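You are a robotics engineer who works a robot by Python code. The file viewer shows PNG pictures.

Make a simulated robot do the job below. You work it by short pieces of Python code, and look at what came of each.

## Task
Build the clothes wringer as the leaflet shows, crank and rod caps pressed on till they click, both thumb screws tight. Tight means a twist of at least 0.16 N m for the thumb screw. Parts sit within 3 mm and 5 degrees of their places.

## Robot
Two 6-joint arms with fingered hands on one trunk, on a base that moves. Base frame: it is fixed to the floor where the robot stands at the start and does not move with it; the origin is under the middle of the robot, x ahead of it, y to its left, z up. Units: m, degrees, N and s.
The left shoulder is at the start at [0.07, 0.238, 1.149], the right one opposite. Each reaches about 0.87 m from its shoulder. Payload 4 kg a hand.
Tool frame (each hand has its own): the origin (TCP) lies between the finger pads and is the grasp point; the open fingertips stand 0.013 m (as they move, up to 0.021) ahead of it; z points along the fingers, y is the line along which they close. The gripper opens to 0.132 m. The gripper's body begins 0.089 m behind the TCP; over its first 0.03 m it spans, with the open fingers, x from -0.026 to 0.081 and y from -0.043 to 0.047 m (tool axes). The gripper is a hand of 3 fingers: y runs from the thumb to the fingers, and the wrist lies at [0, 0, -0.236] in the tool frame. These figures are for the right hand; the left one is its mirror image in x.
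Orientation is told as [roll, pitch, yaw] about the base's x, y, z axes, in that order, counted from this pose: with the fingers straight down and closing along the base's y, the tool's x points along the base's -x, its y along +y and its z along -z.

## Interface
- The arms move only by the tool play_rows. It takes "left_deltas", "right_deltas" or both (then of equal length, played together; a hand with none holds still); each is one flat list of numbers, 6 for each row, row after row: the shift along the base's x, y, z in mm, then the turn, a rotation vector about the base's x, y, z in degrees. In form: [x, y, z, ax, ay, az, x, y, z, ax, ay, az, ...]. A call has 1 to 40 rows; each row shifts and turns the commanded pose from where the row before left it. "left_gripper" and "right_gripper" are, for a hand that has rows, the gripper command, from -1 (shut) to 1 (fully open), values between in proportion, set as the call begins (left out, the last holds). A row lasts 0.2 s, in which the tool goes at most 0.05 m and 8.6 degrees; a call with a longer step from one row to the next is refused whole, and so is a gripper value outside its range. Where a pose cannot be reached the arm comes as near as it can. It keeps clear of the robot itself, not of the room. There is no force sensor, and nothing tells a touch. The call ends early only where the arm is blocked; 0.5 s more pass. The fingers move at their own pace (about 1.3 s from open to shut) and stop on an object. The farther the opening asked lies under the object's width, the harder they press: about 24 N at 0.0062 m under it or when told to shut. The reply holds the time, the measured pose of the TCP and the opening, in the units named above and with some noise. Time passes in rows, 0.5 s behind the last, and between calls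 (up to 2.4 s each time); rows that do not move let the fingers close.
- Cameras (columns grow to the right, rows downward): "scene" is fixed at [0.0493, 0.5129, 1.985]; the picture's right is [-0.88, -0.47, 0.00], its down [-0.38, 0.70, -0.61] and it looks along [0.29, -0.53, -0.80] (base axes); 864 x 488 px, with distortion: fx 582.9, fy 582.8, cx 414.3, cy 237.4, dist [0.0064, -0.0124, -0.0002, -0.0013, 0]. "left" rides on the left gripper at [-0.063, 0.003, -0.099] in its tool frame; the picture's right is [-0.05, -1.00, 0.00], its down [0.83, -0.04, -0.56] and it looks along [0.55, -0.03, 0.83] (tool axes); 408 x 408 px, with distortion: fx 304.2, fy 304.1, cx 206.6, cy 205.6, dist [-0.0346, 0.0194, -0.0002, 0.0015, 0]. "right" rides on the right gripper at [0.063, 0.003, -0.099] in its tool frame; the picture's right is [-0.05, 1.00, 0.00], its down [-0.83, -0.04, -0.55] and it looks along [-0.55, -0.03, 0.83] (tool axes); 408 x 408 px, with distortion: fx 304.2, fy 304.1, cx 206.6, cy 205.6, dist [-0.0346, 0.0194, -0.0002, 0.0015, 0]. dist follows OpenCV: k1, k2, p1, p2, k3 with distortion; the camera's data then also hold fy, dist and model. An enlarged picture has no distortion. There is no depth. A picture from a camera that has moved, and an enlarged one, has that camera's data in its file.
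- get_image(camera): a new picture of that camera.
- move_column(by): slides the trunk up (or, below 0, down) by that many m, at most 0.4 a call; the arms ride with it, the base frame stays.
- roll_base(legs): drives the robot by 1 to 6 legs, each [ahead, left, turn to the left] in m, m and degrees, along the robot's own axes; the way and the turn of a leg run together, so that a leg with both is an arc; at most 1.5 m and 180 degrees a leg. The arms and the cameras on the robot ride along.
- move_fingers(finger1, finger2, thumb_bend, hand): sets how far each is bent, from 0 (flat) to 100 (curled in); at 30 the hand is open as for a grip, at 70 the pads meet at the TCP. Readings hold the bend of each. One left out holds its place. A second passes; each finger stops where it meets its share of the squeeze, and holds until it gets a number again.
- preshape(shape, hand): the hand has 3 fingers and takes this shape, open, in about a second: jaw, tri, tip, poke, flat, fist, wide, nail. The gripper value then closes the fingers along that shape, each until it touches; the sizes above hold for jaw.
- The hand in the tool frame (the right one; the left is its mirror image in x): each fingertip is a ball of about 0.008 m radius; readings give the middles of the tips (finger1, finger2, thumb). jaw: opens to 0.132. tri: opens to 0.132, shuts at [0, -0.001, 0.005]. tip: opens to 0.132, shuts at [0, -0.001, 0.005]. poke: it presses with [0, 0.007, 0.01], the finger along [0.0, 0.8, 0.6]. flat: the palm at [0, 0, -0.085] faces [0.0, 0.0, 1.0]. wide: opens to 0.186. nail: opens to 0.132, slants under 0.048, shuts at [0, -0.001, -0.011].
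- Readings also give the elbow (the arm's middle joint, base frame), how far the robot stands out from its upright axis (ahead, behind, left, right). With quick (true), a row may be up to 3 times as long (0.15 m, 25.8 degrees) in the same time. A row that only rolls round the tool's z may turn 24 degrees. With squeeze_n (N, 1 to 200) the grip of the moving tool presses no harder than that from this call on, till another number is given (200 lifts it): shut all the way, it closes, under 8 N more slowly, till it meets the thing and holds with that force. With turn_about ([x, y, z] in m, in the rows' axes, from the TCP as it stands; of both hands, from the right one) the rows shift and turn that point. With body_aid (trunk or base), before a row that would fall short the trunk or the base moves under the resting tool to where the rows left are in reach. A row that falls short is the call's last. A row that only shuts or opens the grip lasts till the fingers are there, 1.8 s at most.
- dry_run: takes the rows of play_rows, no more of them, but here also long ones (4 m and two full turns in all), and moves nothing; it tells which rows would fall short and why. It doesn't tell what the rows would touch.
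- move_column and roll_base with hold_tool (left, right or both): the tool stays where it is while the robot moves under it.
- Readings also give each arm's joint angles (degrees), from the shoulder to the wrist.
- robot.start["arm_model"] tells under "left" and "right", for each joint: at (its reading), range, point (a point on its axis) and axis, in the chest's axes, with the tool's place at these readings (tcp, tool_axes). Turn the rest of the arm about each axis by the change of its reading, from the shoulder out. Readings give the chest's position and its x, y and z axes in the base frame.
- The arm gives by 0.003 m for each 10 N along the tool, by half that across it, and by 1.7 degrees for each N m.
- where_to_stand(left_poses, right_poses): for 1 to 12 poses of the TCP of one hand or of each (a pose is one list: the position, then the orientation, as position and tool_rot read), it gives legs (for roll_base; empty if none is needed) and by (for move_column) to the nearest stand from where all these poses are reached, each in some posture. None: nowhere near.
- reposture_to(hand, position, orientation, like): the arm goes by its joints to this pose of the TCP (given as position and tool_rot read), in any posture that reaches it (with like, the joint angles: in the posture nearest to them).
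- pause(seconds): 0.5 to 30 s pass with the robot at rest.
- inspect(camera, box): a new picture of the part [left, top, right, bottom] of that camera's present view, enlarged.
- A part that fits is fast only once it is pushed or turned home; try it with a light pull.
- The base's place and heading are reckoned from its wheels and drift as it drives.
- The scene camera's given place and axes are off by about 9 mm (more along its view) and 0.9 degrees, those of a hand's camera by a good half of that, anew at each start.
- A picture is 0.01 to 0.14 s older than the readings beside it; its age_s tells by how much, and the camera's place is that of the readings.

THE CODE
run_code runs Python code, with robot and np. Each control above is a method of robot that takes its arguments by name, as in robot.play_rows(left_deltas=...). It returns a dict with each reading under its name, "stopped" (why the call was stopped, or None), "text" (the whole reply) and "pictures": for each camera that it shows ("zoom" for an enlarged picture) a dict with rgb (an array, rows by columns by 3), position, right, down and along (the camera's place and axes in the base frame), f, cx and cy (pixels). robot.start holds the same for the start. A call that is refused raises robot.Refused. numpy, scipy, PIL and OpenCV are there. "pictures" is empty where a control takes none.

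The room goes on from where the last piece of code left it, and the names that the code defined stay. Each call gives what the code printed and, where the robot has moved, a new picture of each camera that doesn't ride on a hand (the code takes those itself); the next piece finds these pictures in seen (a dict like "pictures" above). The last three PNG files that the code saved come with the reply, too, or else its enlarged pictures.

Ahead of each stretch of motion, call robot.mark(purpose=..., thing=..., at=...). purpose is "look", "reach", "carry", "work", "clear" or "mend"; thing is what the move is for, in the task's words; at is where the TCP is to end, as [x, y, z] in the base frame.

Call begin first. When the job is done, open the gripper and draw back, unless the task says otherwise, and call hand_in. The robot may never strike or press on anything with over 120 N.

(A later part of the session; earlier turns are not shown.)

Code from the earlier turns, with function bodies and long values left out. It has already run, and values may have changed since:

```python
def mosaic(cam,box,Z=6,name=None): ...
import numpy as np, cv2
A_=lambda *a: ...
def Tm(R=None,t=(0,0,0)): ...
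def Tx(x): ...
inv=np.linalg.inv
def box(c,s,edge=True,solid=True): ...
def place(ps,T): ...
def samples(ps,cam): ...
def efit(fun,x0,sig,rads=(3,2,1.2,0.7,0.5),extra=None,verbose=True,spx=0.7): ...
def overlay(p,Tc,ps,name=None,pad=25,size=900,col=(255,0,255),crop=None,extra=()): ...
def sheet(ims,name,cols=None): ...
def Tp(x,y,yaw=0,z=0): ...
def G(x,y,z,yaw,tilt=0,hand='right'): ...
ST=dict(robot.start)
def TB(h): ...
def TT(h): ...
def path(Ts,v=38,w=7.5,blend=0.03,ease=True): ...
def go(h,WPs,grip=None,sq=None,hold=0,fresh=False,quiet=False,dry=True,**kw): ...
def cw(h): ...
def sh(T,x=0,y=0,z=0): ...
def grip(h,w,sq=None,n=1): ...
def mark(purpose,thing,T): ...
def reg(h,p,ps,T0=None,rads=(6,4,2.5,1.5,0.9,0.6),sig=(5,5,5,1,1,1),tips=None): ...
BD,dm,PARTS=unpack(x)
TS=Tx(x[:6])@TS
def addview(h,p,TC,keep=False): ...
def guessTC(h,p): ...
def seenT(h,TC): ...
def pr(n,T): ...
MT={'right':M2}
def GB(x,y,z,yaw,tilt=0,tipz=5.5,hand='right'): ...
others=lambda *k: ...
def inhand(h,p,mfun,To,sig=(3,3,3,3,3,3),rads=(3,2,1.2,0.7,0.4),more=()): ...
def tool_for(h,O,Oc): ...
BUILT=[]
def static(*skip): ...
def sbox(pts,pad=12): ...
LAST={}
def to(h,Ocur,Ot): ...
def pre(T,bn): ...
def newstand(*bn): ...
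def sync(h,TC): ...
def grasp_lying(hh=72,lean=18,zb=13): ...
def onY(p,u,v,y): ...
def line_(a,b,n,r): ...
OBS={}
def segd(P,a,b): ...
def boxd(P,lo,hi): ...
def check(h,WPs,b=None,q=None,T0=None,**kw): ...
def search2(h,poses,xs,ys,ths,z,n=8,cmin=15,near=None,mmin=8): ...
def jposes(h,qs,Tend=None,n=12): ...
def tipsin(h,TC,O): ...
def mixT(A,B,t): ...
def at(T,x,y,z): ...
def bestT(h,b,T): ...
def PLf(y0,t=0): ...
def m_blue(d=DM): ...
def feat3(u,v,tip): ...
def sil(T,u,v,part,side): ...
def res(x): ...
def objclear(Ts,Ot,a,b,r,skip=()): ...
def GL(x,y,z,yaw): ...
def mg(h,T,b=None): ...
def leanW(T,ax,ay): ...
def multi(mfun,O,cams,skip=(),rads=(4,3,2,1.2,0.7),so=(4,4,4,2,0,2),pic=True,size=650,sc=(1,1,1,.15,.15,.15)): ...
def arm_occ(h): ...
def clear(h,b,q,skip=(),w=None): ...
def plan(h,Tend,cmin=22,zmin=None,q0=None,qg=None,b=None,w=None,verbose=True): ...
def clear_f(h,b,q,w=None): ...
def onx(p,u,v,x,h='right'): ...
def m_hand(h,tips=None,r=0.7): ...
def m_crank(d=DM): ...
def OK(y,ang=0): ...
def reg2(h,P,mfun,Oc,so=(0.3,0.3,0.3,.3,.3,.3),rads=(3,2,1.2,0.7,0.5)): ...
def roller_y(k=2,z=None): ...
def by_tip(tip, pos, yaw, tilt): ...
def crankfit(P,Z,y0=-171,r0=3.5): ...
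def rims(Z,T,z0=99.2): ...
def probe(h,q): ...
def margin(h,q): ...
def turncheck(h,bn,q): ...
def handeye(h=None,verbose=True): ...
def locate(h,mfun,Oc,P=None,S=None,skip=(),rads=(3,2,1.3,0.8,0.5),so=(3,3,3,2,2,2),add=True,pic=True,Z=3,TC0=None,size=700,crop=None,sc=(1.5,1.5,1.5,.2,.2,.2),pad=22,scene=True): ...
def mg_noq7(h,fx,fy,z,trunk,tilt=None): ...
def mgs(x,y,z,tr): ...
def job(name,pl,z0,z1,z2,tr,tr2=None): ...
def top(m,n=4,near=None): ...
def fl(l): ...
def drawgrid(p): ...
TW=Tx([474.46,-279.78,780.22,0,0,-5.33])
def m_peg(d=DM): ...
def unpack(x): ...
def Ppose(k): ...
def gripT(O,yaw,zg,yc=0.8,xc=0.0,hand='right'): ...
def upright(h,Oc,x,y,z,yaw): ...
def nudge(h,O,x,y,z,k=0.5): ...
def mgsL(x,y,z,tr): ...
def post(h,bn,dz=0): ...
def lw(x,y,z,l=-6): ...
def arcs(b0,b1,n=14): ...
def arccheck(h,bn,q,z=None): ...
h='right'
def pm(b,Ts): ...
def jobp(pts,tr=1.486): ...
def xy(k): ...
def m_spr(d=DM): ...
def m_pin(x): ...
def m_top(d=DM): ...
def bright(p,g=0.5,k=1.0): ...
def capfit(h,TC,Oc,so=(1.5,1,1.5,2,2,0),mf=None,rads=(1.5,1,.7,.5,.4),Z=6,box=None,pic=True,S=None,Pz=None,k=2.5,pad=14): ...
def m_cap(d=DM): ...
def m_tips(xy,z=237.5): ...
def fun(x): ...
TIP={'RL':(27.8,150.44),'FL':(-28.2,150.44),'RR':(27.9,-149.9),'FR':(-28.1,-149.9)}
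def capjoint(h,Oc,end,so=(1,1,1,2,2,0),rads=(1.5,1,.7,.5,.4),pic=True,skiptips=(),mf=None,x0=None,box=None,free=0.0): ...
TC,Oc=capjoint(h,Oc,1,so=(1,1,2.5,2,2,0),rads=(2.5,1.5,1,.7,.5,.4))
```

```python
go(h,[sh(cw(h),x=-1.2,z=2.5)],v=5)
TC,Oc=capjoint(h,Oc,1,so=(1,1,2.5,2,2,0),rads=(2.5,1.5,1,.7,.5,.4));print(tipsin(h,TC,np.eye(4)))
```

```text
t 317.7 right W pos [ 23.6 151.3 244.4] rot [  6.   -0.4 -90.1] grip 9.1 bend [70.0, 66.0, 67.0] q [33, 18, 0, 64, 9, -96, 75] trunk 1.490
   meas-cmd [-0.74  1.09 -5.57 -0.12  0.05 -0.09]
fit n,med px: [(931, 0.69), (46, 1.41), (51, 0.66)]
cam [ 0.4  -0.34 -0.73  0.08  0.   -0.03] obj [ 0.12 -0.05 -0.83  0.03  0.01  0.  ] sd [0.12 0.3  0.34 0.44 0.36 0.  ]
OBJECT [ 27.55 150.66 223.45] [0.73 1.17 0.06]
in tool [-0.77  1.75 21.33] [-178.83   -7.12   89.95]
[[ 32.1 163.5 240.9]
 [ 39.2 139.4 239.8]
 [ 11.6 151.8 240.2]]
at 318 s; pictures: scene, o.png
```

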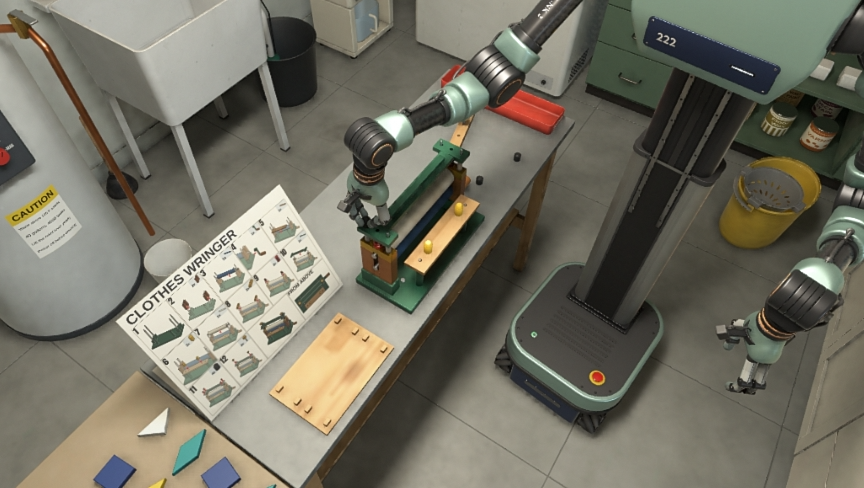

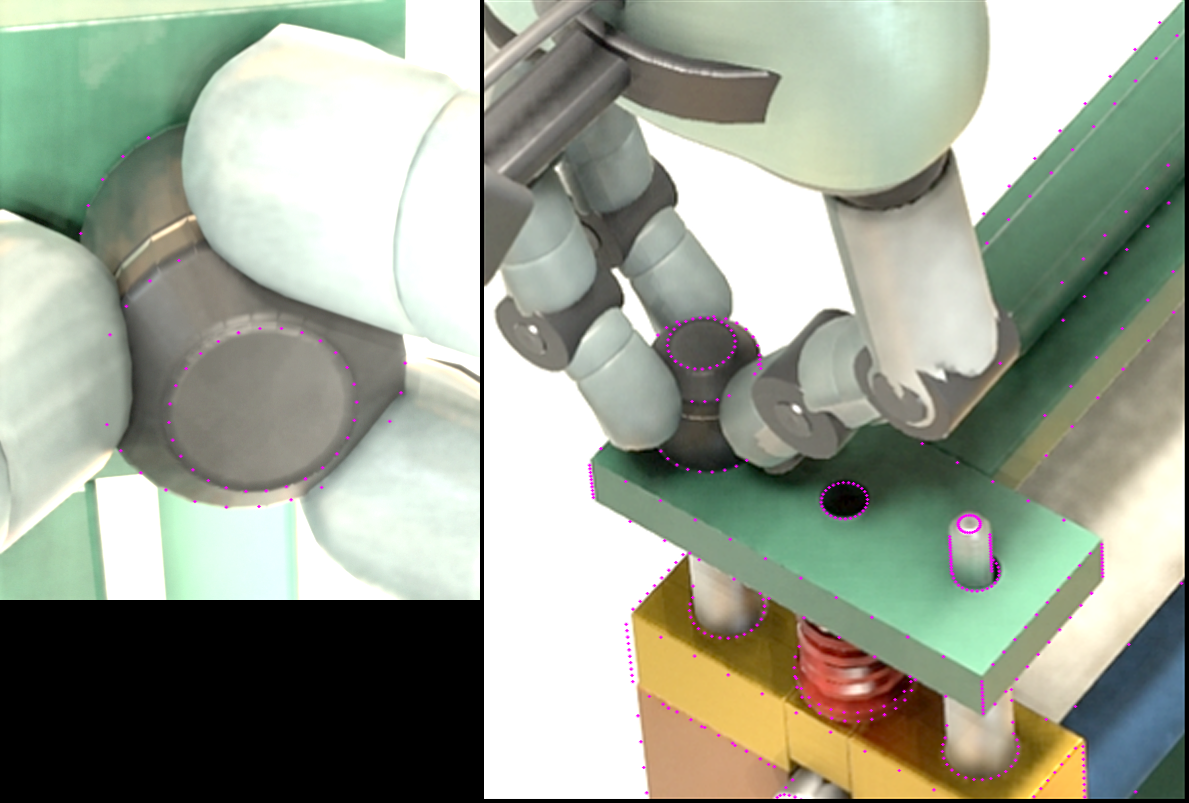

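```python
BUILT.append((m_cap,Tp(27.8,150.44,0,223.0)));OBS['capRL']=np.array([[27.8,150.4,z,10] for z in (230,237)],float);TIP0=dict(TIP)
def lean(T,a=-2.5): return T@Tx([0,0,0,a,0,0])
T0=cw(h);O=Ppose('cap3');Tg=lean(gripT(O,-75,19.5,yc=1.2))
W=[sh(T0,z=22),G(70,95,272,-90),G(135,-60,225,-88),G(190,-280,130,-80),sh(Tg,z=45),sh(Tg,z=30)];q1=check(h,W,v=46,blend=0.018);check(h,[Tg],T0=W[-1],q=q1)
mark('clear','black rod cap',W[0])
go(h,[sh(T0,z=-4)],grip=40,hold=1,quiet=True)
mark('reach','black rod cap',Tg)
go(h,W,v=46,blend=0.018)
P=mosaic(h,[0,0,408,408],3)
TC,Oc=locate(h,m_cap,inv(guessTC(h,P))@O,P=P,skip=('cap3',),so=(2,2,1,.2,.2,0),sc=(2,2,2,.2,.2,.3));pr('in tool',MT[h]@Oc)
```

```text
rows 16 min margin 10 at row 12 [-56, 66, 0, 76, 87, -30, 47] max step 14 end q [-47, 51, 0, 56, 94, -30, 16] clearance ((7, 'fingers', 'capRL'), 0)
rows 2 min margin 24 at row 0 [-42, 48, 0, 51, 93, -31, 12] max step 6 end q [-37, 46, 0, 45, 92, -33, 7] clearance ((190, 'cam', 'crank'), 1)
t 323.0 right W pos [ 203.7 -421.8   48.8] rot [  2.6  -0.1 -74.8] grip 40.1 bend [58.0, 58.0, 58.0] q [-46, 51, 0, 57, 93, -30, 17] trunk 1.490
   meas-cmd [-1.67  1.66 -0.73 -0.07 -0.12  0.23]
fit n,med px: [(99, 0.78), (91, 0.19)]
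cam [ 0.22  0.47  0.52 -0.01  0.01 -0.01] sd [0.54 0.54 0.44 0.19 0.19 0.26] 
obj [-0.5   0.98  0.62 -0.    0.01  0.  ] sd [0.09 0.21 0.5  0.19 0.18 0.  ]
OBJECT [ 206.41 -422.8     0.47] [-0.01  0.01  0.01]
TW [ 469.37 -272.02  780.13   -5.03] res [-0.66, 0.16, 0.15, 0.0, -0.01, -0.01]
in tool [ 0.53 -0.23 48.05] [179.42  -2.56 105.23]
at 323 s; pictures: scene, o.png
```

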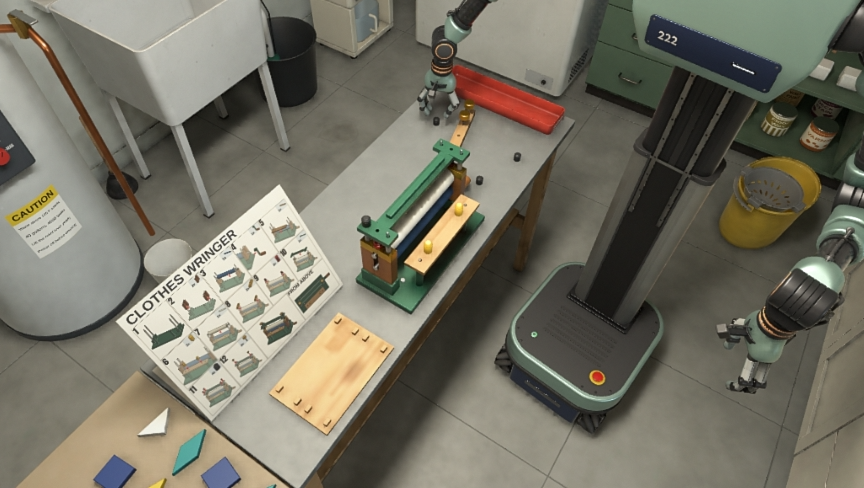

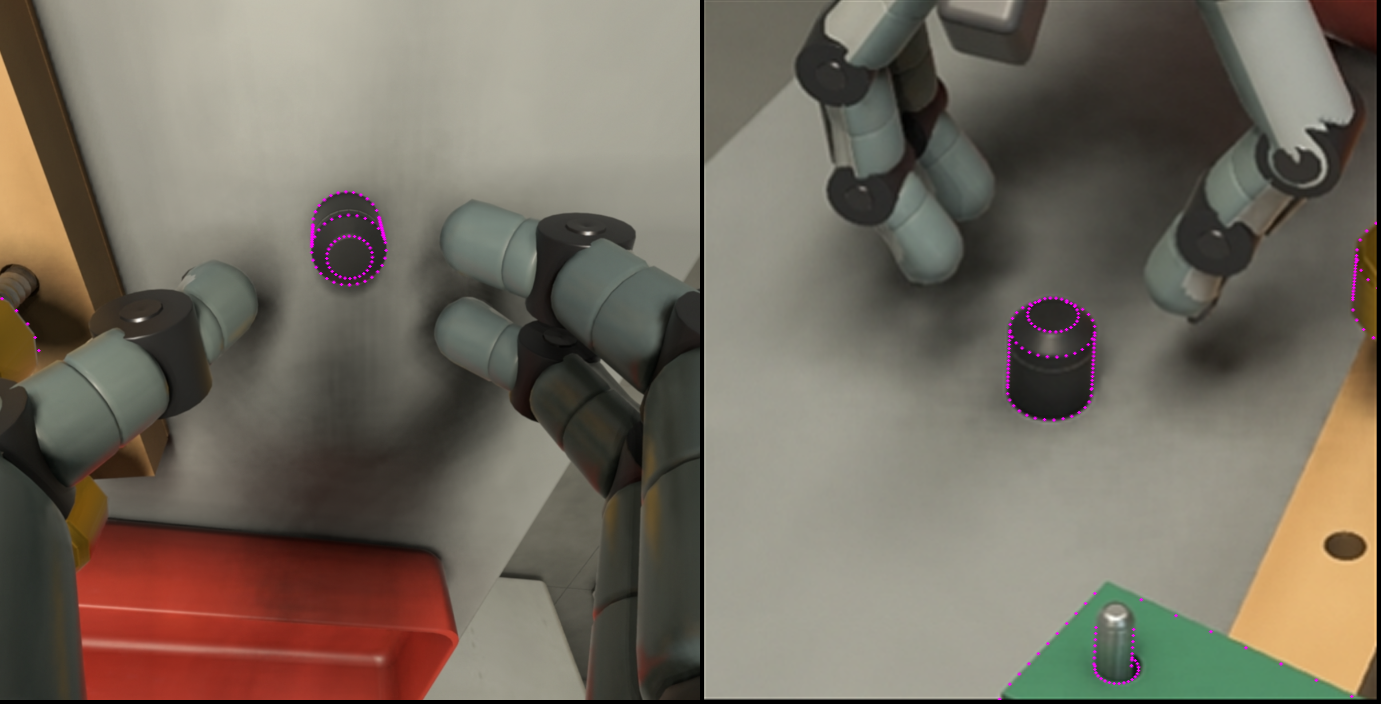

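```python
def pickcap(name,yaw,dest,zg=19.7):
    global TC,Oc,P
    O=Tp(*((TC@Oc)[:2,3]*1e3),0,0.3);sync(h,TC);Tg=lean(gripT(O,yaw,zg,yc=1.0,xc=0.2))
    go(h,[Tg],v=14)
    P=mosaic(h,[0,0,408,408],3)
    TC,Oc=locate(h,m_cap,inv(guessTC(h,P))@O,P=P,skip=(name,),so=(2,2,1.5,.2,.2,0),sc=(2,2,1.5,.2,.2,.3),pic=False,add=False);pr('in tool',MT[h]@Oc);tp=tipsin(h,TC,TC@Oc);print(tp)
    O=TC@Oc;c=(inv(seenT(h,TC))@sh(O,z=14))[:3,3]*1e3;dz=14.8-tp[:,2].mean();print('axis at grip height',np.round(c,1),'dz %.1f'%dz)
    if abs(c[0])>3 or abs(c[1]-1.2)>3.5 or abs(dz)>3.5: print('off');return False
    d=seenT(h,TC)[:3,:3]@A_(c[0]-0.2,c[1]-1.2,0)*0.7
    go(h,[sh(cw(h),d[0],d[1],dz*0.7)],grip=0,sq=24,hold=4,v=10);print(ST['right_fingertips']);del PARTS[name]
    mark('carry','black rod cap',dest)
    go(h,[sh(cw(h),z=28)],v=14)
    P=mosaic(h,[0,0,408,408],3);TC=guessTC(h,P)
    Oc=inv(MT[h])@Tm((MT[h]@Oc)[:3,:3],A_(0,1.2,19.6)/1e3)
    TC,Oc=locate(h,m_cap,Oc,P=P,so=(2,2,1.5,4,4,0),sc=(1.5,1.5,1.5,.2,.2,.3),pic=False,add=False)
    Oc=capfit(h,TC,Oc,so=(1,1,1,3,3,0));return True
pickcap('cap3',-75,G(-28,150,242,-90))
```

```text
t 324.3 right W pos [ 204.7 -422.8   21.6] rot [  2.6  -0.1 -75.4] grip 40.1 bend [58.0, 58.0, 58.0] q [-36, 46, 0, 45, 91, -33, 9] trunk 1.490
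   meas-cmd [-0.78  0.41  1.57 -0.07 -0.12 -0.37]
fit n,med px: [(93, 0.89), (94, 0.28)]
cam [ 0.23 -1.13  0.15  0.02  0.   -0.  ] sd [0.55 0.55 1.46 0.2  0.19 0.3 ] 
obj [-0.03 -0.92  0.87  0.03  0.02  0.  ] sd [0.07 0.2  0.38 0.19 0.18 0.  ]
OBJECT [ 206.46 -422.79    0.4 ] [0.05 0.02 0.  ]
in tool [-0.94 -0.14 19.72] [179.5   -2.51 104.72]
[[ 23.8  19.6  16. ]
 [ 29.2  -4.6  16.2]
 [-28.4  -6.9  14.9]]
axis at grip height [-1.   0.5  5.7] dz -0.9
t 325.7 right W pos [ 204.5 -423.2   21.8] rot [  2.6  -0.1 -75.4] grip 11.7 bend [67.0, 65.0, 66.0] q [-37, 46, 0, 46, 91, -33, 9] trunk 1.490
   meas-cmd [-0.67  1.01  2.4  -0.07 -0.12 -0.37]
[[0.0121, 0.0128, 0.0055], [-0.011, 0.0143, 0.0058], [-0.0003, -0.0166, 0.0052]]
t 326.9 right W pos [ 205.1 -422.3   49.7] rot [  2.6   0.  -75.4] grip 10.6 bend [69.0, 67.0, 67.0] q [-46, 51, 0, 56, 93, -30, 17] trunk 1.490
   meas-cmd [-0.14  1.86  2.3   0.03 -0.1  -0.37]
fit n,med px: [(55, 0.59), (46, 0.43)]
cam [ 0.08 -0.41  0.49  0.02  0.01 -0.04] sd [0.51 0.48 0.62 0.19 0.19 0.24] 
obj [ 0.83 -0.19 -0.63  2.99 -0.28  0.  ] sd [0.18 0.38 0.51 0.71 0.61 0.  ]
OBJECT [ 207.61 -422.17   28.34] [ 3.13 -0.27 -0.05]
fit n,med px: [(57, 1.2), (62, 0.67)]
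obj [-0.07 -0.03  0.7  -2.61 -0.85  0.  ] sd [0.09 0.17 0.24 0.29 0.29 0.  ]
OBJECT [ 207.54 -422.24   29.03] [ 0.52 -1.12 -0.07]
in tool [-0.45  1.86 19.57] [179.88  -1.38 104.74]
at 327 s; pictures: scene, n.png, o.png
```

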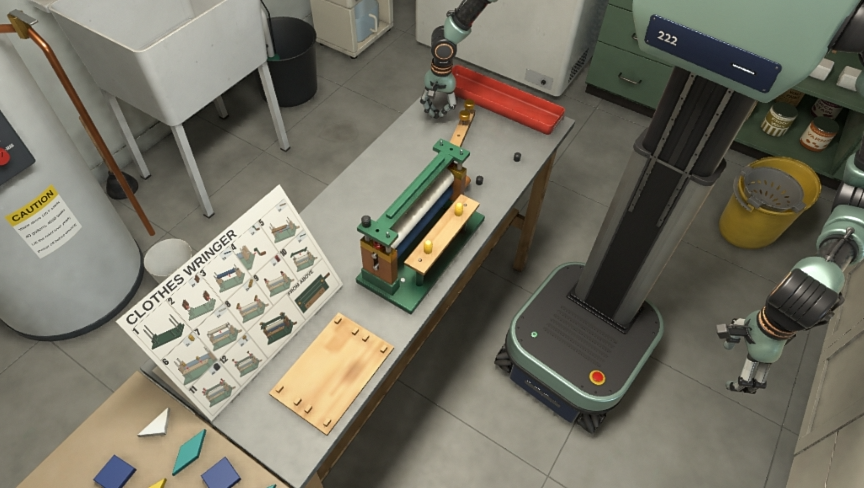

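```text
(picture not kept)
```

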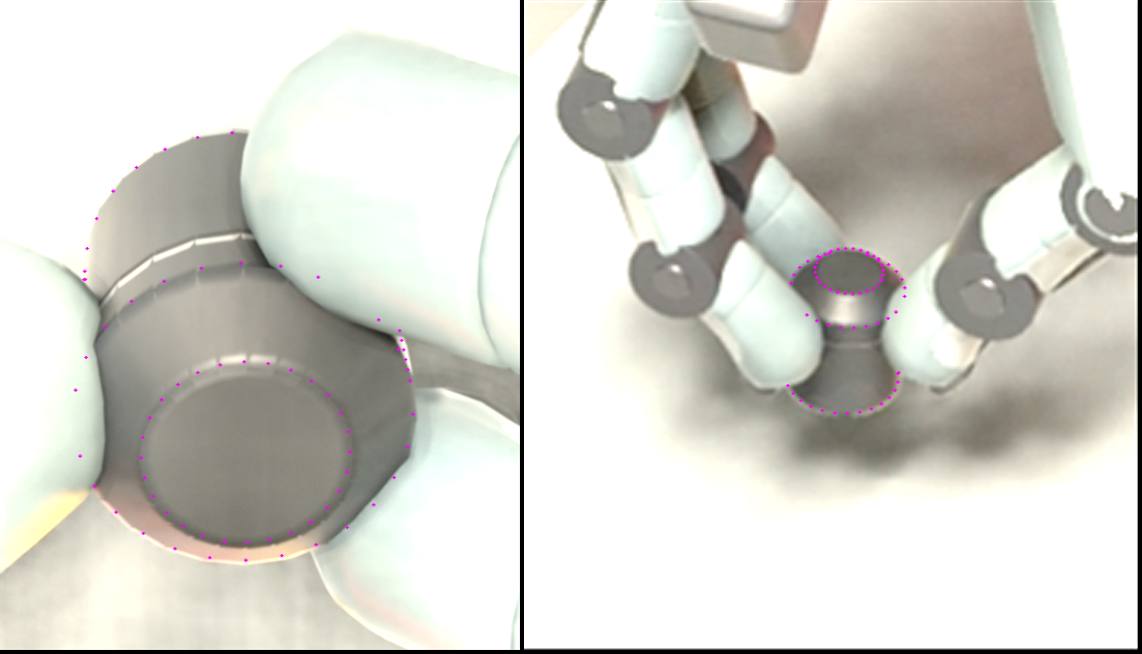

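```python
sync(h,TC)
Th=upright(h,Oc,-28.2,149.5,245,-90)
W=[G(200,-370,85,-77),G(185,-260,140,-80),G(135,-60,230,-88),G(45,70,280,-90),sh(Th,x=10,y=-8,z=14),Th]
q1=check(h,W,v=46,blend=0.015)
Ts=path([TB(h)]+[TW@T for T in W],v=46,blend=0.015);oc=objclear(Ts,MT[h]@Oc,(0,0,8),(0,0,15),12);print(oc);assert min(o[0] for o in oc[:-1])>5
go(h,W,v=46,blend=0.015)
TC,Oc=capjoint(h,Oc,1,skiptips=('RL',))
```

```text
rows 17 min margin 9 at row 14 [26, 23, 0, 79, 21, -106, 79] max step 11 end q [32, 14, 0, 70, 11, -102, 78] clearance ((8, 'fingers', 'capRL'), 16)
[(239, 'crank'), (218, 'crank'), (201, 'crank'), (186, 'blkR'), (158, 'blkR'), (131, 'blkR'), (113, 'blkR'), (103, 'pbR'), (99, 'top'), (106, 'top'), (85, 'top'), (65, 'top'), (51, 'top'), (41, 'top'), (26, 'top'), (19, 'rods'), (2, 'rods')]
t 331.3 right W pos [-29.6 148.2 263.3] rot [  1.3   0.  -90. ] grip 10.5 bend [69.0, 67.0, 67.0] q [31, 15, 0, 71, 12, -103, 78] trunk 1.491
   meas-cmd [ 0.94 -1.83 -1.25  0.23  0.06  0.04]
fit n,med px: [(945, 0.65), (48, 0.77), (54, 0.83)]
cam [ 0.21 -0.56 -1.65 -0.06 -0.19 -0.26] obj [ 0.11  0.52 -0.05  2.94  0.39  0.  ] sd [0.07 0.18 0.26 0.33 0.28 0.  ]
OBJECT [-27.16 149.58 244.82] [  2.95   0.8  -14.53]
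in tool [ 0.03  2.11 19.62] [-177.18   -1.77  104.74]
at 331 s; pictures: scene, o.png
```

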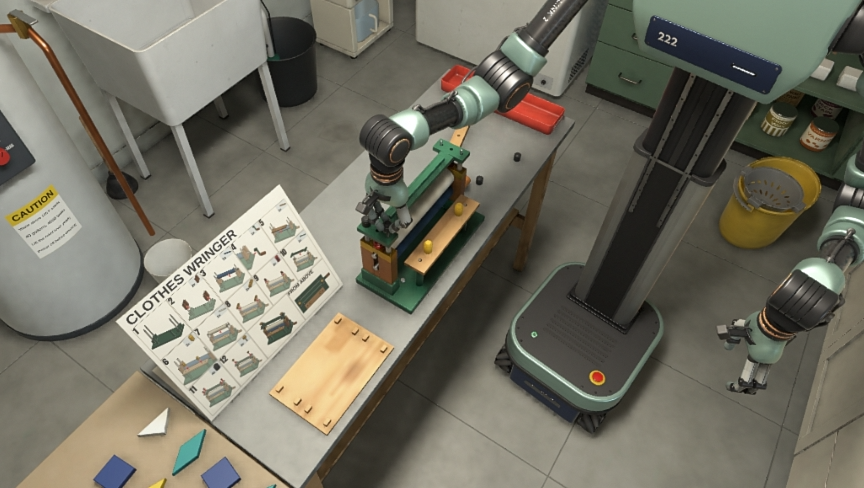

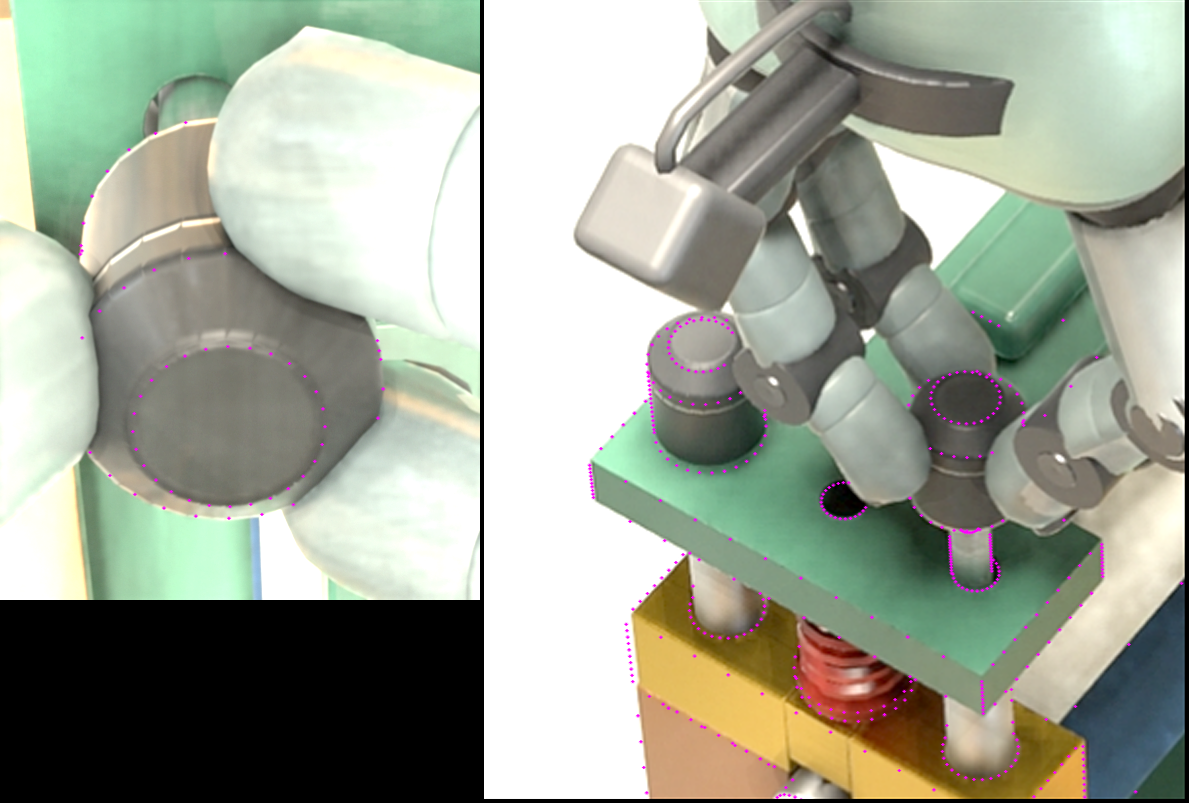

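```python
Sz=LAST['Sz'];ho=place(m_hand(h,r=-0.3),TC@inv(MT[h]))+[dict(box((0,0,0),(1,1,1)),edge=False)]
def capz(S,xy,z0,occl=(),so=(0.15,0.15,3,1,1,0),size=600):
    O=Tp(*xy,0,z0)
    def fun(x): return [(S,TS,place(m_cap(),O@Tx(x))+list(occl))]
    x,sd=efit(fun,np.zeros(6),so,rads=(1.5,1,.7,.5));pr('cap',O@Tx(x));print(np.round(sd,2));return overlay(S,TS,place(m_cap(),O@Tx(x)),size=size,pad=30)
sheet([capz(Sz,TIP['RL'],224.5,ho),overlay(Sz,TS,place(m_cap(),Tp(*TIP['RL'],0,223)),size=600,pad=30)],'o.png')
```

```text
fit n,med px: [(70, 0.41)]
cap [ 27.75 150.4  225.05] [ 0.51 -0.26 -0.  ]
[0.13 0.14 0.43 0.71 0.75 0.  ]
at 331 s; pictures: o.png
```

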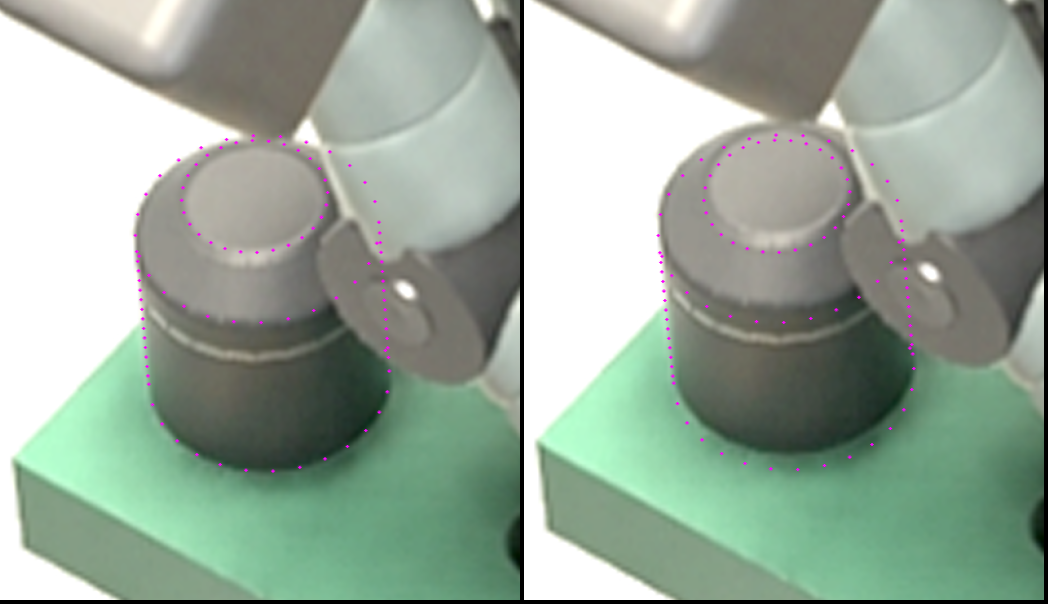

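```python
ri=len(BUILT)-1;BUILT[ri]=(m_cap,Tp(27.8,150.44,0,225.05))
go(h,[nudge(h,TC@Oc,*TIP['FL'],239.3,k=0.8)],v=5,w=3)
TC,Oc=capjoint(h,Oc,1,skiptips=('RL',))
```

```text
t 332.2 right W pos [-29.9 151.  257.6] rot [  1.   -2.5 -90. ] grip 10.5 bend [69.0, 67.0, 67.0] q [33, 14, 0, 67, 10, -103, 78] trunk 1.491
   meas-cmd [ 1.64 -0.74 -1.39  0.18  0.39  0.02]
fit n,med px: [(1045, 0.62), (49, 0.66), (54, 0.98)]
cam [ 0.32  0.51 -0.11  0.05 -0.03 -0.07] obj [ 0.03 -0.01 -0.13  0.14  0.    0.  ] sd [0.07 0.19 0.24 0.31 0.27 0.  ]
OBJECT [-27.92 149.73 238.27] [  0.81   0.19 -14.67]
in tool [ 0.02  2.13 19.75] [-177.03   -1.77  104.74]
at 332 s; pictures: scene, o.png
```

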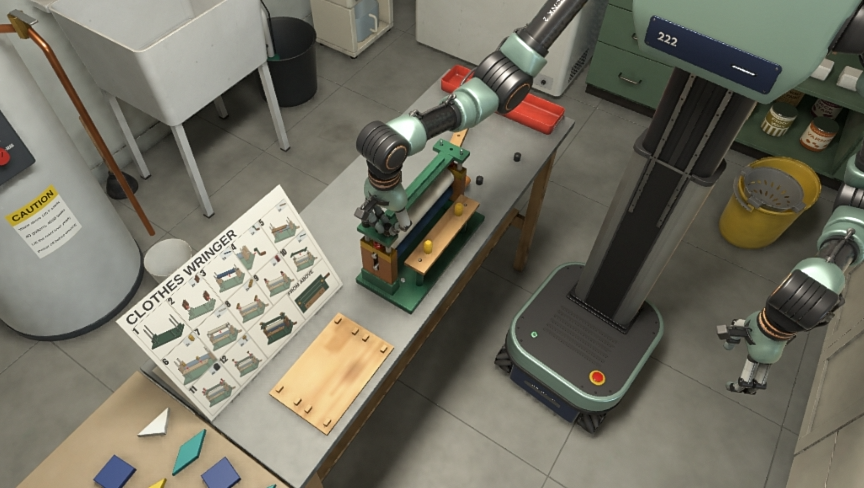

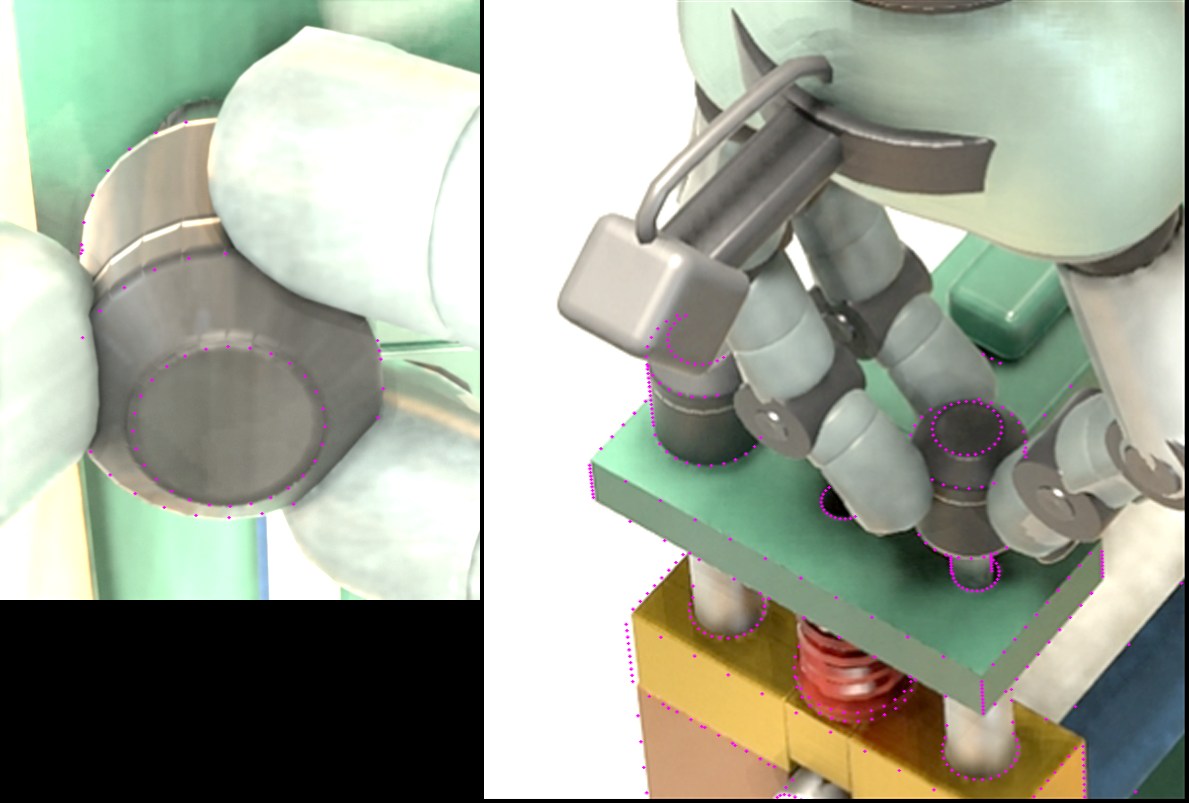

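```python
T0=cw(h);mark('work','black rod cap',sh(T0,x=-0.3,y=0.7,z=-15))
go(h,[sh(T0,x=-0.3,y=0.7,z=-1.5),sh(T0,x=-0.3,y=0.7,z=-14.5)],v=3.5,blend=0.0005)
TC,Oc=capjoint(h,Oc,1,so=(1,1,2,2,2,0),rads=(2.5,1.5,1,.7,.5,.4),skiptips=('RL',),pic=False)
for dz in (3.5,4,4.5):
    go(h,[sh(cw(h),y=0.2*dz,z=-dz)],v=2.5,ease=False)
    TC,Oc=capjoint(h,Oc,1,so=(1,1,2,2,2,0),rads=(2.5,1.5,1,.7,.5,.4),skiptips=('RL',),pic=dz==4.5,x0=[0,0,.3,0,0,0])
```

```text
t 333.7 right W pos [-31.7 152.6 245.2] rot [  1.2  -2.4 -90. ] grip 10.5 bend [69.0, 67.0, 67.0] q [33, 13, 0, 64, 10, -100, 78] trunk 1.491
   meas-cmd [0.19 0.21 0.71 0.28 0.19 0.03]
fit n,med px: [(936, 0.68), (48, 0.58), (53, 0.87)]
cam [ 0.42 -0.52  0.12 -0.01 -0.11 -0.1 ] obj [ 0.09  0.09  0.32 -0.19  0.07  0.  ] sd [0.07 0.19 0.25 0.3  0.26 0.  ]
OBJECT [-28.56 150.98 225.06] [  0.68   0.2  -14.66]
in tool [ 0.07  2.25 19.43] [-177.22   -1.84  104.73]
t 334.5 right W pos [-30.9 153.1 243.1] rot [  1.2  -2.4 -90.1] grip 10.8 bend [70.0, 67.0, 67.0] q [34, 13, 0, 64, 9, -100, 78] trunk 1.490
   meas-cmd [ 0.95 -0.02  2.11  0.28  0.19 -0.07]
fit n,med px: [(926, 0.66), (53, 0.72), (55, 1.03)]
cam [ 0.12  0.68 -0.31  0.01 -0.06 -0.14] obj [ 0.31 -0.35  0.41 -0.38  0.05  0.  ] sd [0.07 0.21 0.25 0.33 0.25 0.  ]
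OBJECT [-28.6  151.23 224.66] [  0.33   0.18 -14.68]
in tool [-0.37  2.46 19.05] [-177.6    -1.89  104.73]
t 335.4 right W pos [-30.7 153.2 242.5] rot [  1.3  -2.4 -90.1] grip 11.1 bend [70.0, 66.0, 67.0] q [34, 13, 0, 63, 9, -99, 77] trunk 1.490
   meas-cmd [ 1.15 -0.7   5.51  0.28  0.09 -0.07]
fit n,med px: [(912, 0.67), (54, 1.0), (58, 1.25)]
cam [-0.17  0.1   0.65 -0.03 -0.03 -0.11] obj [ 1.22  0.78  2.07  0.42 -2.97  0.  ] sd [0.1  0.22 0.23 0.39 0.33 0.  ]
OBJECT [-27.22 151.65 224.85] [  0.79  -2.91 -14.73]
in tool [-0.03  3.89 16.98] [-177.17    1.08  104.86]
t 336.1 right W pos [-31.4 153.8 240.6] rot [  1.4  -2.3 -90. ] grip 10.6 bend [71.0, 67.0, 67.0] q [34, 13, 0, 62, 9, -98, 77] trunk 1.490
   meas-cmd [ 0.49 -1.06  8.11  0.38 -0.01  0.04]
fit n,med px: [(909, 0.64), (51, 1.02), (57, 1.14)]
cam [ 0.15  0.43  0.43  0.05 -0.05  0.  ] obj [-0.02  0.04  1.48  0.07  0.52  0.  ] sd [0.12 0.25 0.26 0.42 0.36 0.  ]
OBJECT [-27.39 152.03 225.23] [  1.03  -2.49 -14.77]
in tool [-0.05  3.83 15.5 ] [-177.11    0.56  104.84]
at 336 s; pictures: scene, n.png, o.png
```

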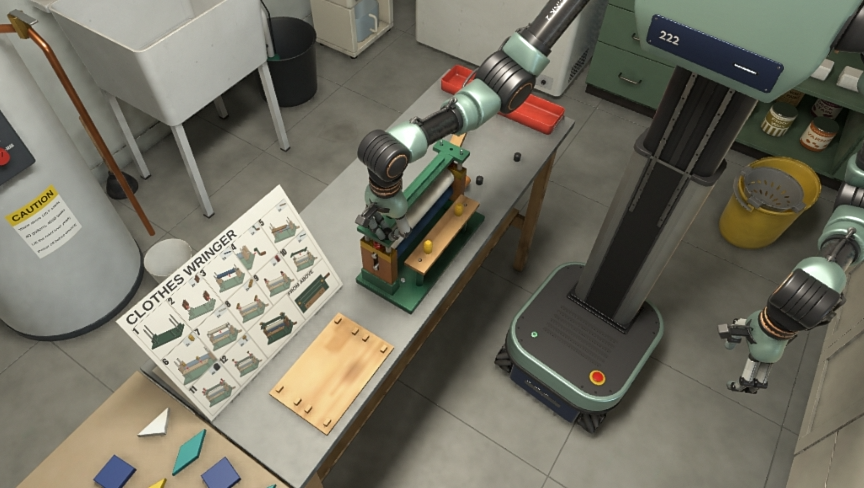

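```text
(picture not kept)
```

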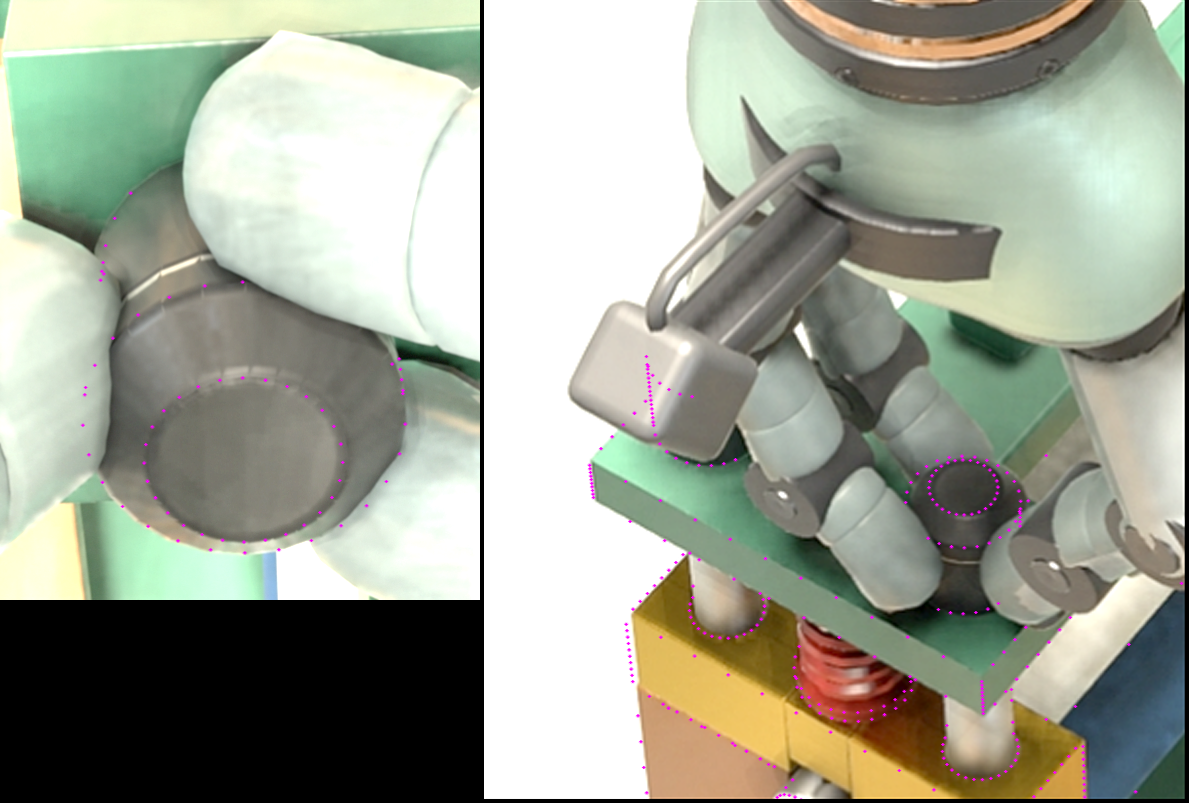

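```python
Sz=LAST['Sz'];ho=place(m_hand(h,r=-0.3),TC@inv(MT[h]))
im=capz(Sz,TIP['FL'],223.2,ho,so=(0.15,0.15,3,0.5,0.5,0))
sheet([im,overlay(Sz,TS,place(m_cap(),Tp(*TIP['FL'],0,225.05)),size=600,pad=30)],'o.png')
print(tipsin(h,TC,np.eye(4)))
```

```text
fit n,med px: [(61, 0.84)]
cap [-28.21 150.43 223.27] [ 0.06 -0.08 -0.  ]
[0.14 0.14 0.4  0.46 0.45 0.  ]
[[-24.  164.9 236. ]
 [-17.3 140.3 236.6]
 [-43.9 151.9 237.5]]
at 336 s; pictures: o.png
```

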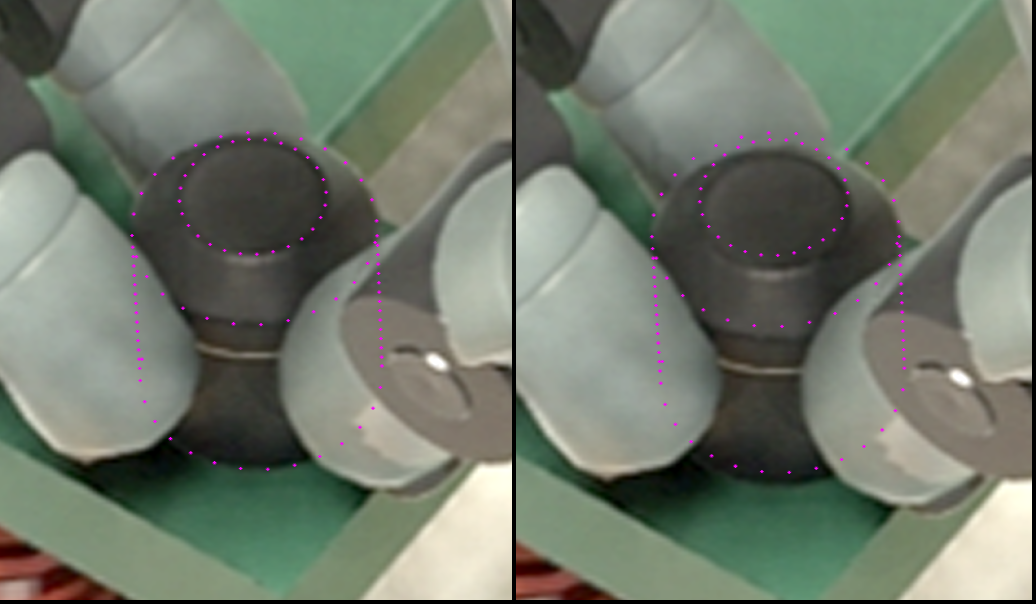

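```python
def capheight(key,z0=223.5,pic=True):
    xy=TIP[key];S=bright(mosaic('scene',sbox(samples(place(m_cap(),Tp(*xy,0,z0)),TS[:3,3])[0],8),6),0.7,1.8)
    ho=place(m_hand(h,r=-0.3),TT(h))+arm_occ(h);im=capz(S,xy,z0,ho,so=(0.15,0.15,3,0.5,0.5,0),size=450);return im
go(h,[sh(cw(h),z=-3)],v=2.5,ease=False)
a=capheight('FL')
go(h,[sh(cw(h),y=-1.5,z=10.5)],v=6,ease=False)
b_=capheight('FL')
grip(h,34,n=1)
c=capheight('FL');sheet([a,b_,c],'o.png')
```

```text
t 336.6 right W pos [-30.2 152.6 238.7] rot [  1.6  -2.3 -90.1] grip 11.2 bend [71.0, 67.0, 67.0] q [34, 13, 0, 61, 9, -98, 77] trunk 1.490
   meas-cmd [ 1.7  -2.26  9.21  0.38 -0.21 -0.05]
fit n,med px: [(60, 0.63)]
cap [-28.22 150.42 223.29] [ 0.13 -0.06 -0.  ]
[0.14 0.14 0.4  0.46 0.44 0.  ]
t 337.5 right W pos [-32.2 151.4 240. ] rot [  1.3  -2.5 -90.1] grip 12.2 bend [71.0, 66.0, 67.0] q [34, 13, 0, 63, 9, -99, 78] trunk 1.490
   meas-cmd [-0.3  -1.94  0.01  0.18  0.09 -0.07]
fit n,med px: [(54, 0.49)]
cap [-28.22 150.42 223.35] [ 0.11 -0.07 -0.  ]
[0.14 0.14 0.4  0.45 0.45 0.  ]
t 338.6 right W pos [-31.7 151.2 239.5] rot [  1.1  -2.4 -90. ] grip 33.9 bend [59.0, 59.0, 60.0] q [34, 13, 0, 63, 9, -99, 77] trunk 1.490
   tips [[12.1, 25.9, 4.7], [-12.4, 25.6, 6.4], [-0.3, -25.1, 3.9]]
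fit n,med px: [(100, 0.63)]
cap [-28.2  150.44 223.31] [-0.03  0.   -0.  ]
[0.13 0.14 0.37 0.45 0.44 0.  ]
at 339 s; pictures: scene, o.png
```

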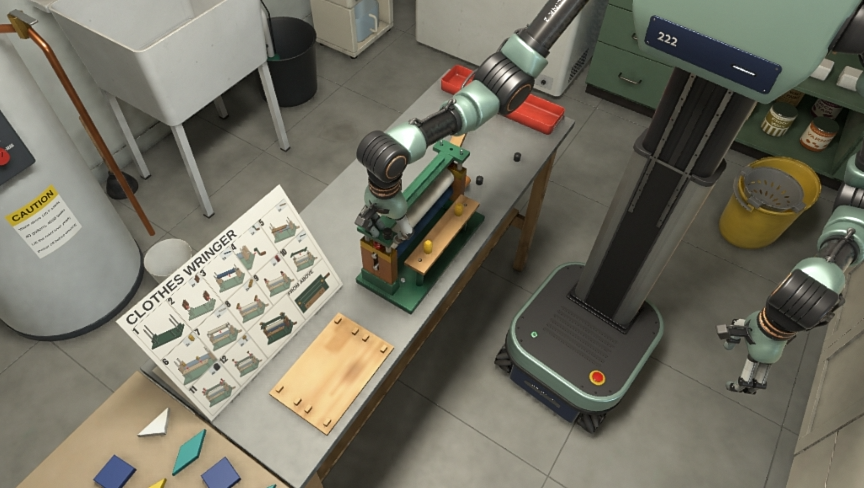

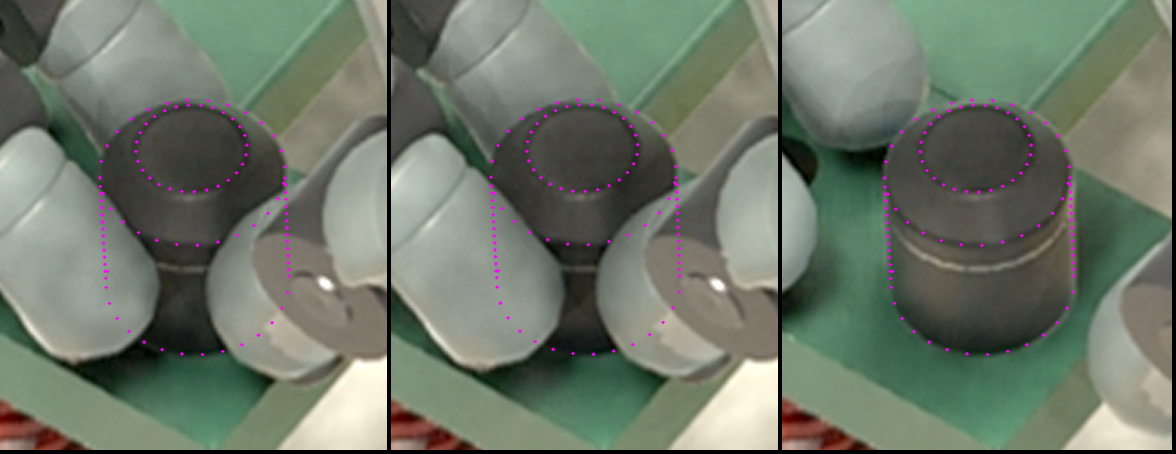

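```python
BUILT.append((m_cap,Tp(*TIP['FL'],0,223.3)));OBS['capFL']=np.array([[-28.2,150.4,z,10] for z in (230,237)],float)
P=mosaic(h,[0,0,408,408],3);TC=reg(h,P,static(),T0=guessTC(h,P),rads=(3,2,1.3,.8,.5),sig=(2,2,2,.2,.2,.3));addview(h,P,TC);sync(h,TC)
T0=cw(h);Tq=gripT(Tp(*TIP['RL'],0,225),-90,37,yc=2.8)
mark('clear','black rod cap',sh(T0,z=27))
go(h,[sh(T0,z=27)],v=18,quiet=True)
mark('mend','black rod cap',sh(Tq,z=-7))
go(h,[sh(Tq,x=-20,z=6),Tq],v=22,grip=0,sq=24,blend=0.008)
print(ST['right_fingertips'])
P=mosaic(h,[0,0,408,408],3);TC=reg(h,P,static(),T0=guessTC(h,P),rads=(3,2,1.3,.8,.5),sig=(2,2,2,.2,.2,.3));print(tipsin(h,TC,Tp(*TIP['RL'],0,225.05)))
S=bright(mosaic('scene',sbox(np.array([[0,130,215],[50,170,215],[0,170,215],[50,130,280]])/1e3,6),6),0.7,1.8)
sheet([overlay(bright(P,0.7,1.8),TC,static(),size=600,crop=[350,250,900,800]),overlay(S,TS,static(),size=600,crop=[0,0,S['rgb'].shape[1],S['rgb'].shape[0]])],'o.png')
```

```text
fit n,med px: [(1071, 0.71)]
reg [-0.01 -1.57 -0.94 -0.07 -0.07 -0.12] sd [0.08 0.07 0.1  0.02 0.02 0.03]
TW [ 469.34 -272.09  780.15   -5.03] res [1.63, -0.08, 0.05, 0.13, -0.06, -0.06]
t 340.8 right W pos [ 25.9 151.7 261.4] rot [  0.2  -0.2 -90. ] grip 0.0 bend [69.0, 70.0, 70.0] q [35, 20, 0, 62, 17, -98, 74] trunk 1.490
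   meas-cmd [ 0.85  1.3  -0.55 -0.2  -0.2   0.03]
[[0.0114, 0.0105, 0.007], [-0.0122, 0.0083, 0.0058], [0.0004, -0.008, 0.0048]]
fit n,med px: [(940, 0.78)]
reg [-0.75  0.33  0.21 -0.05 -0.01 -0.03] sd [0.12 0.1  0.12 0.02 0.03 0.03]
[[  8.   11.6  29.6]
 [  5.9 -12.   30.9]
 [-10.4   0.6  31.8]]
at 346 s; pictures: scene, o.png
```

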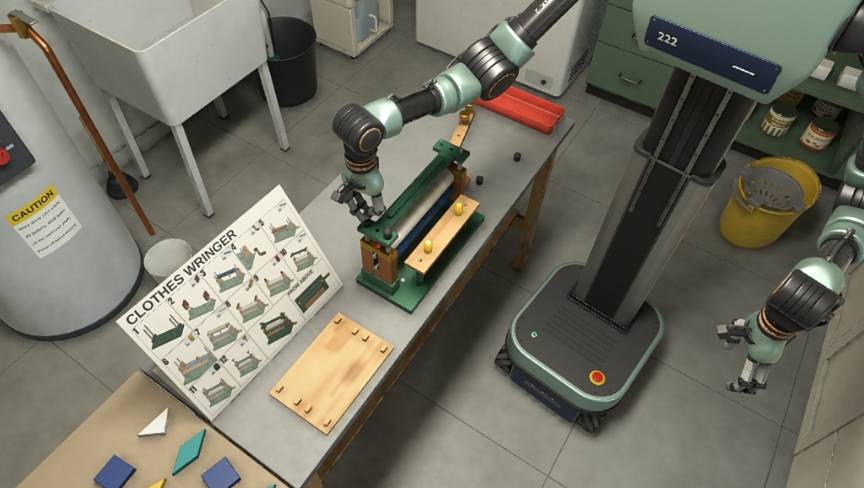

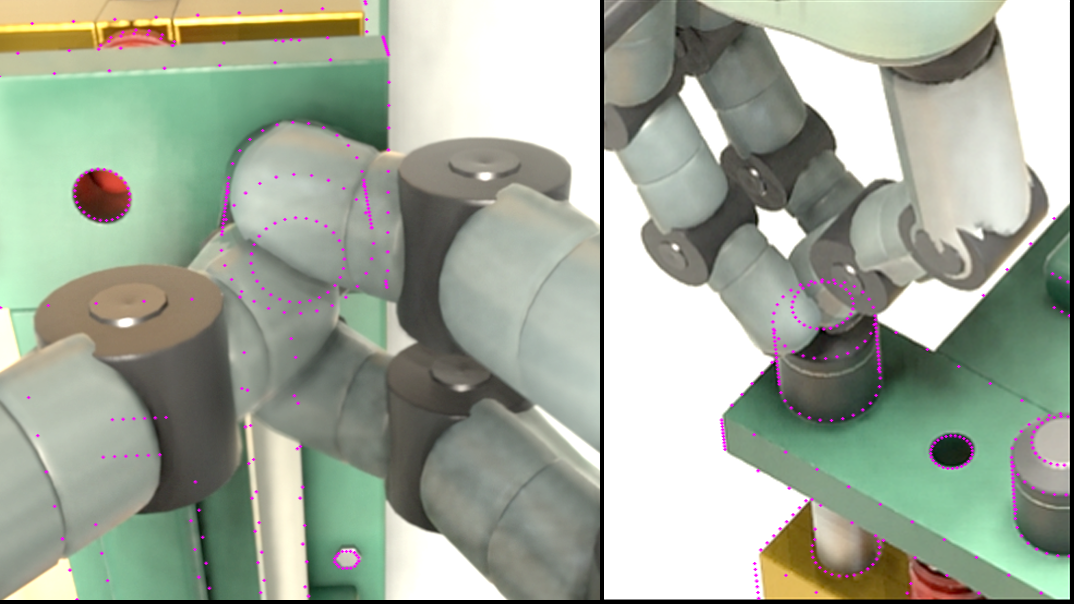

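```python
T0=cw(h)
go(h,[sh(T0,y=1.0,z=-13.5)],v=3.5);print(ST['right_fingertips'])
a=capheight('RL')
sheet([a],'o.png')
```

```text
t 349.4 right W pos [ 25.  151.4 256.9] rot [  0.3   0.  -89.9] grip 0.0 bend [72.0, 73.0, 72.0] q [35, 20, 0, 60, 16, -97, 74] trunk 1.490
   meas-cmd [-0.02 -0.08  8.45  0.   -0.3   0.13]
[[0.0117, 0.0032, 0.0023], [-0.0113, 0.0013, 0.0039], [-0.0009, 0.0014, 0.0014]]
fit n,med px: [(43, 0.76)]
cap [ 27.78 150.42 223.03] [-0.01 -0.09  0.  ]
[0.14 0.14 0.43 0.49 0.47 0.  ]
at 349 s; pictures: scene, o.png
```

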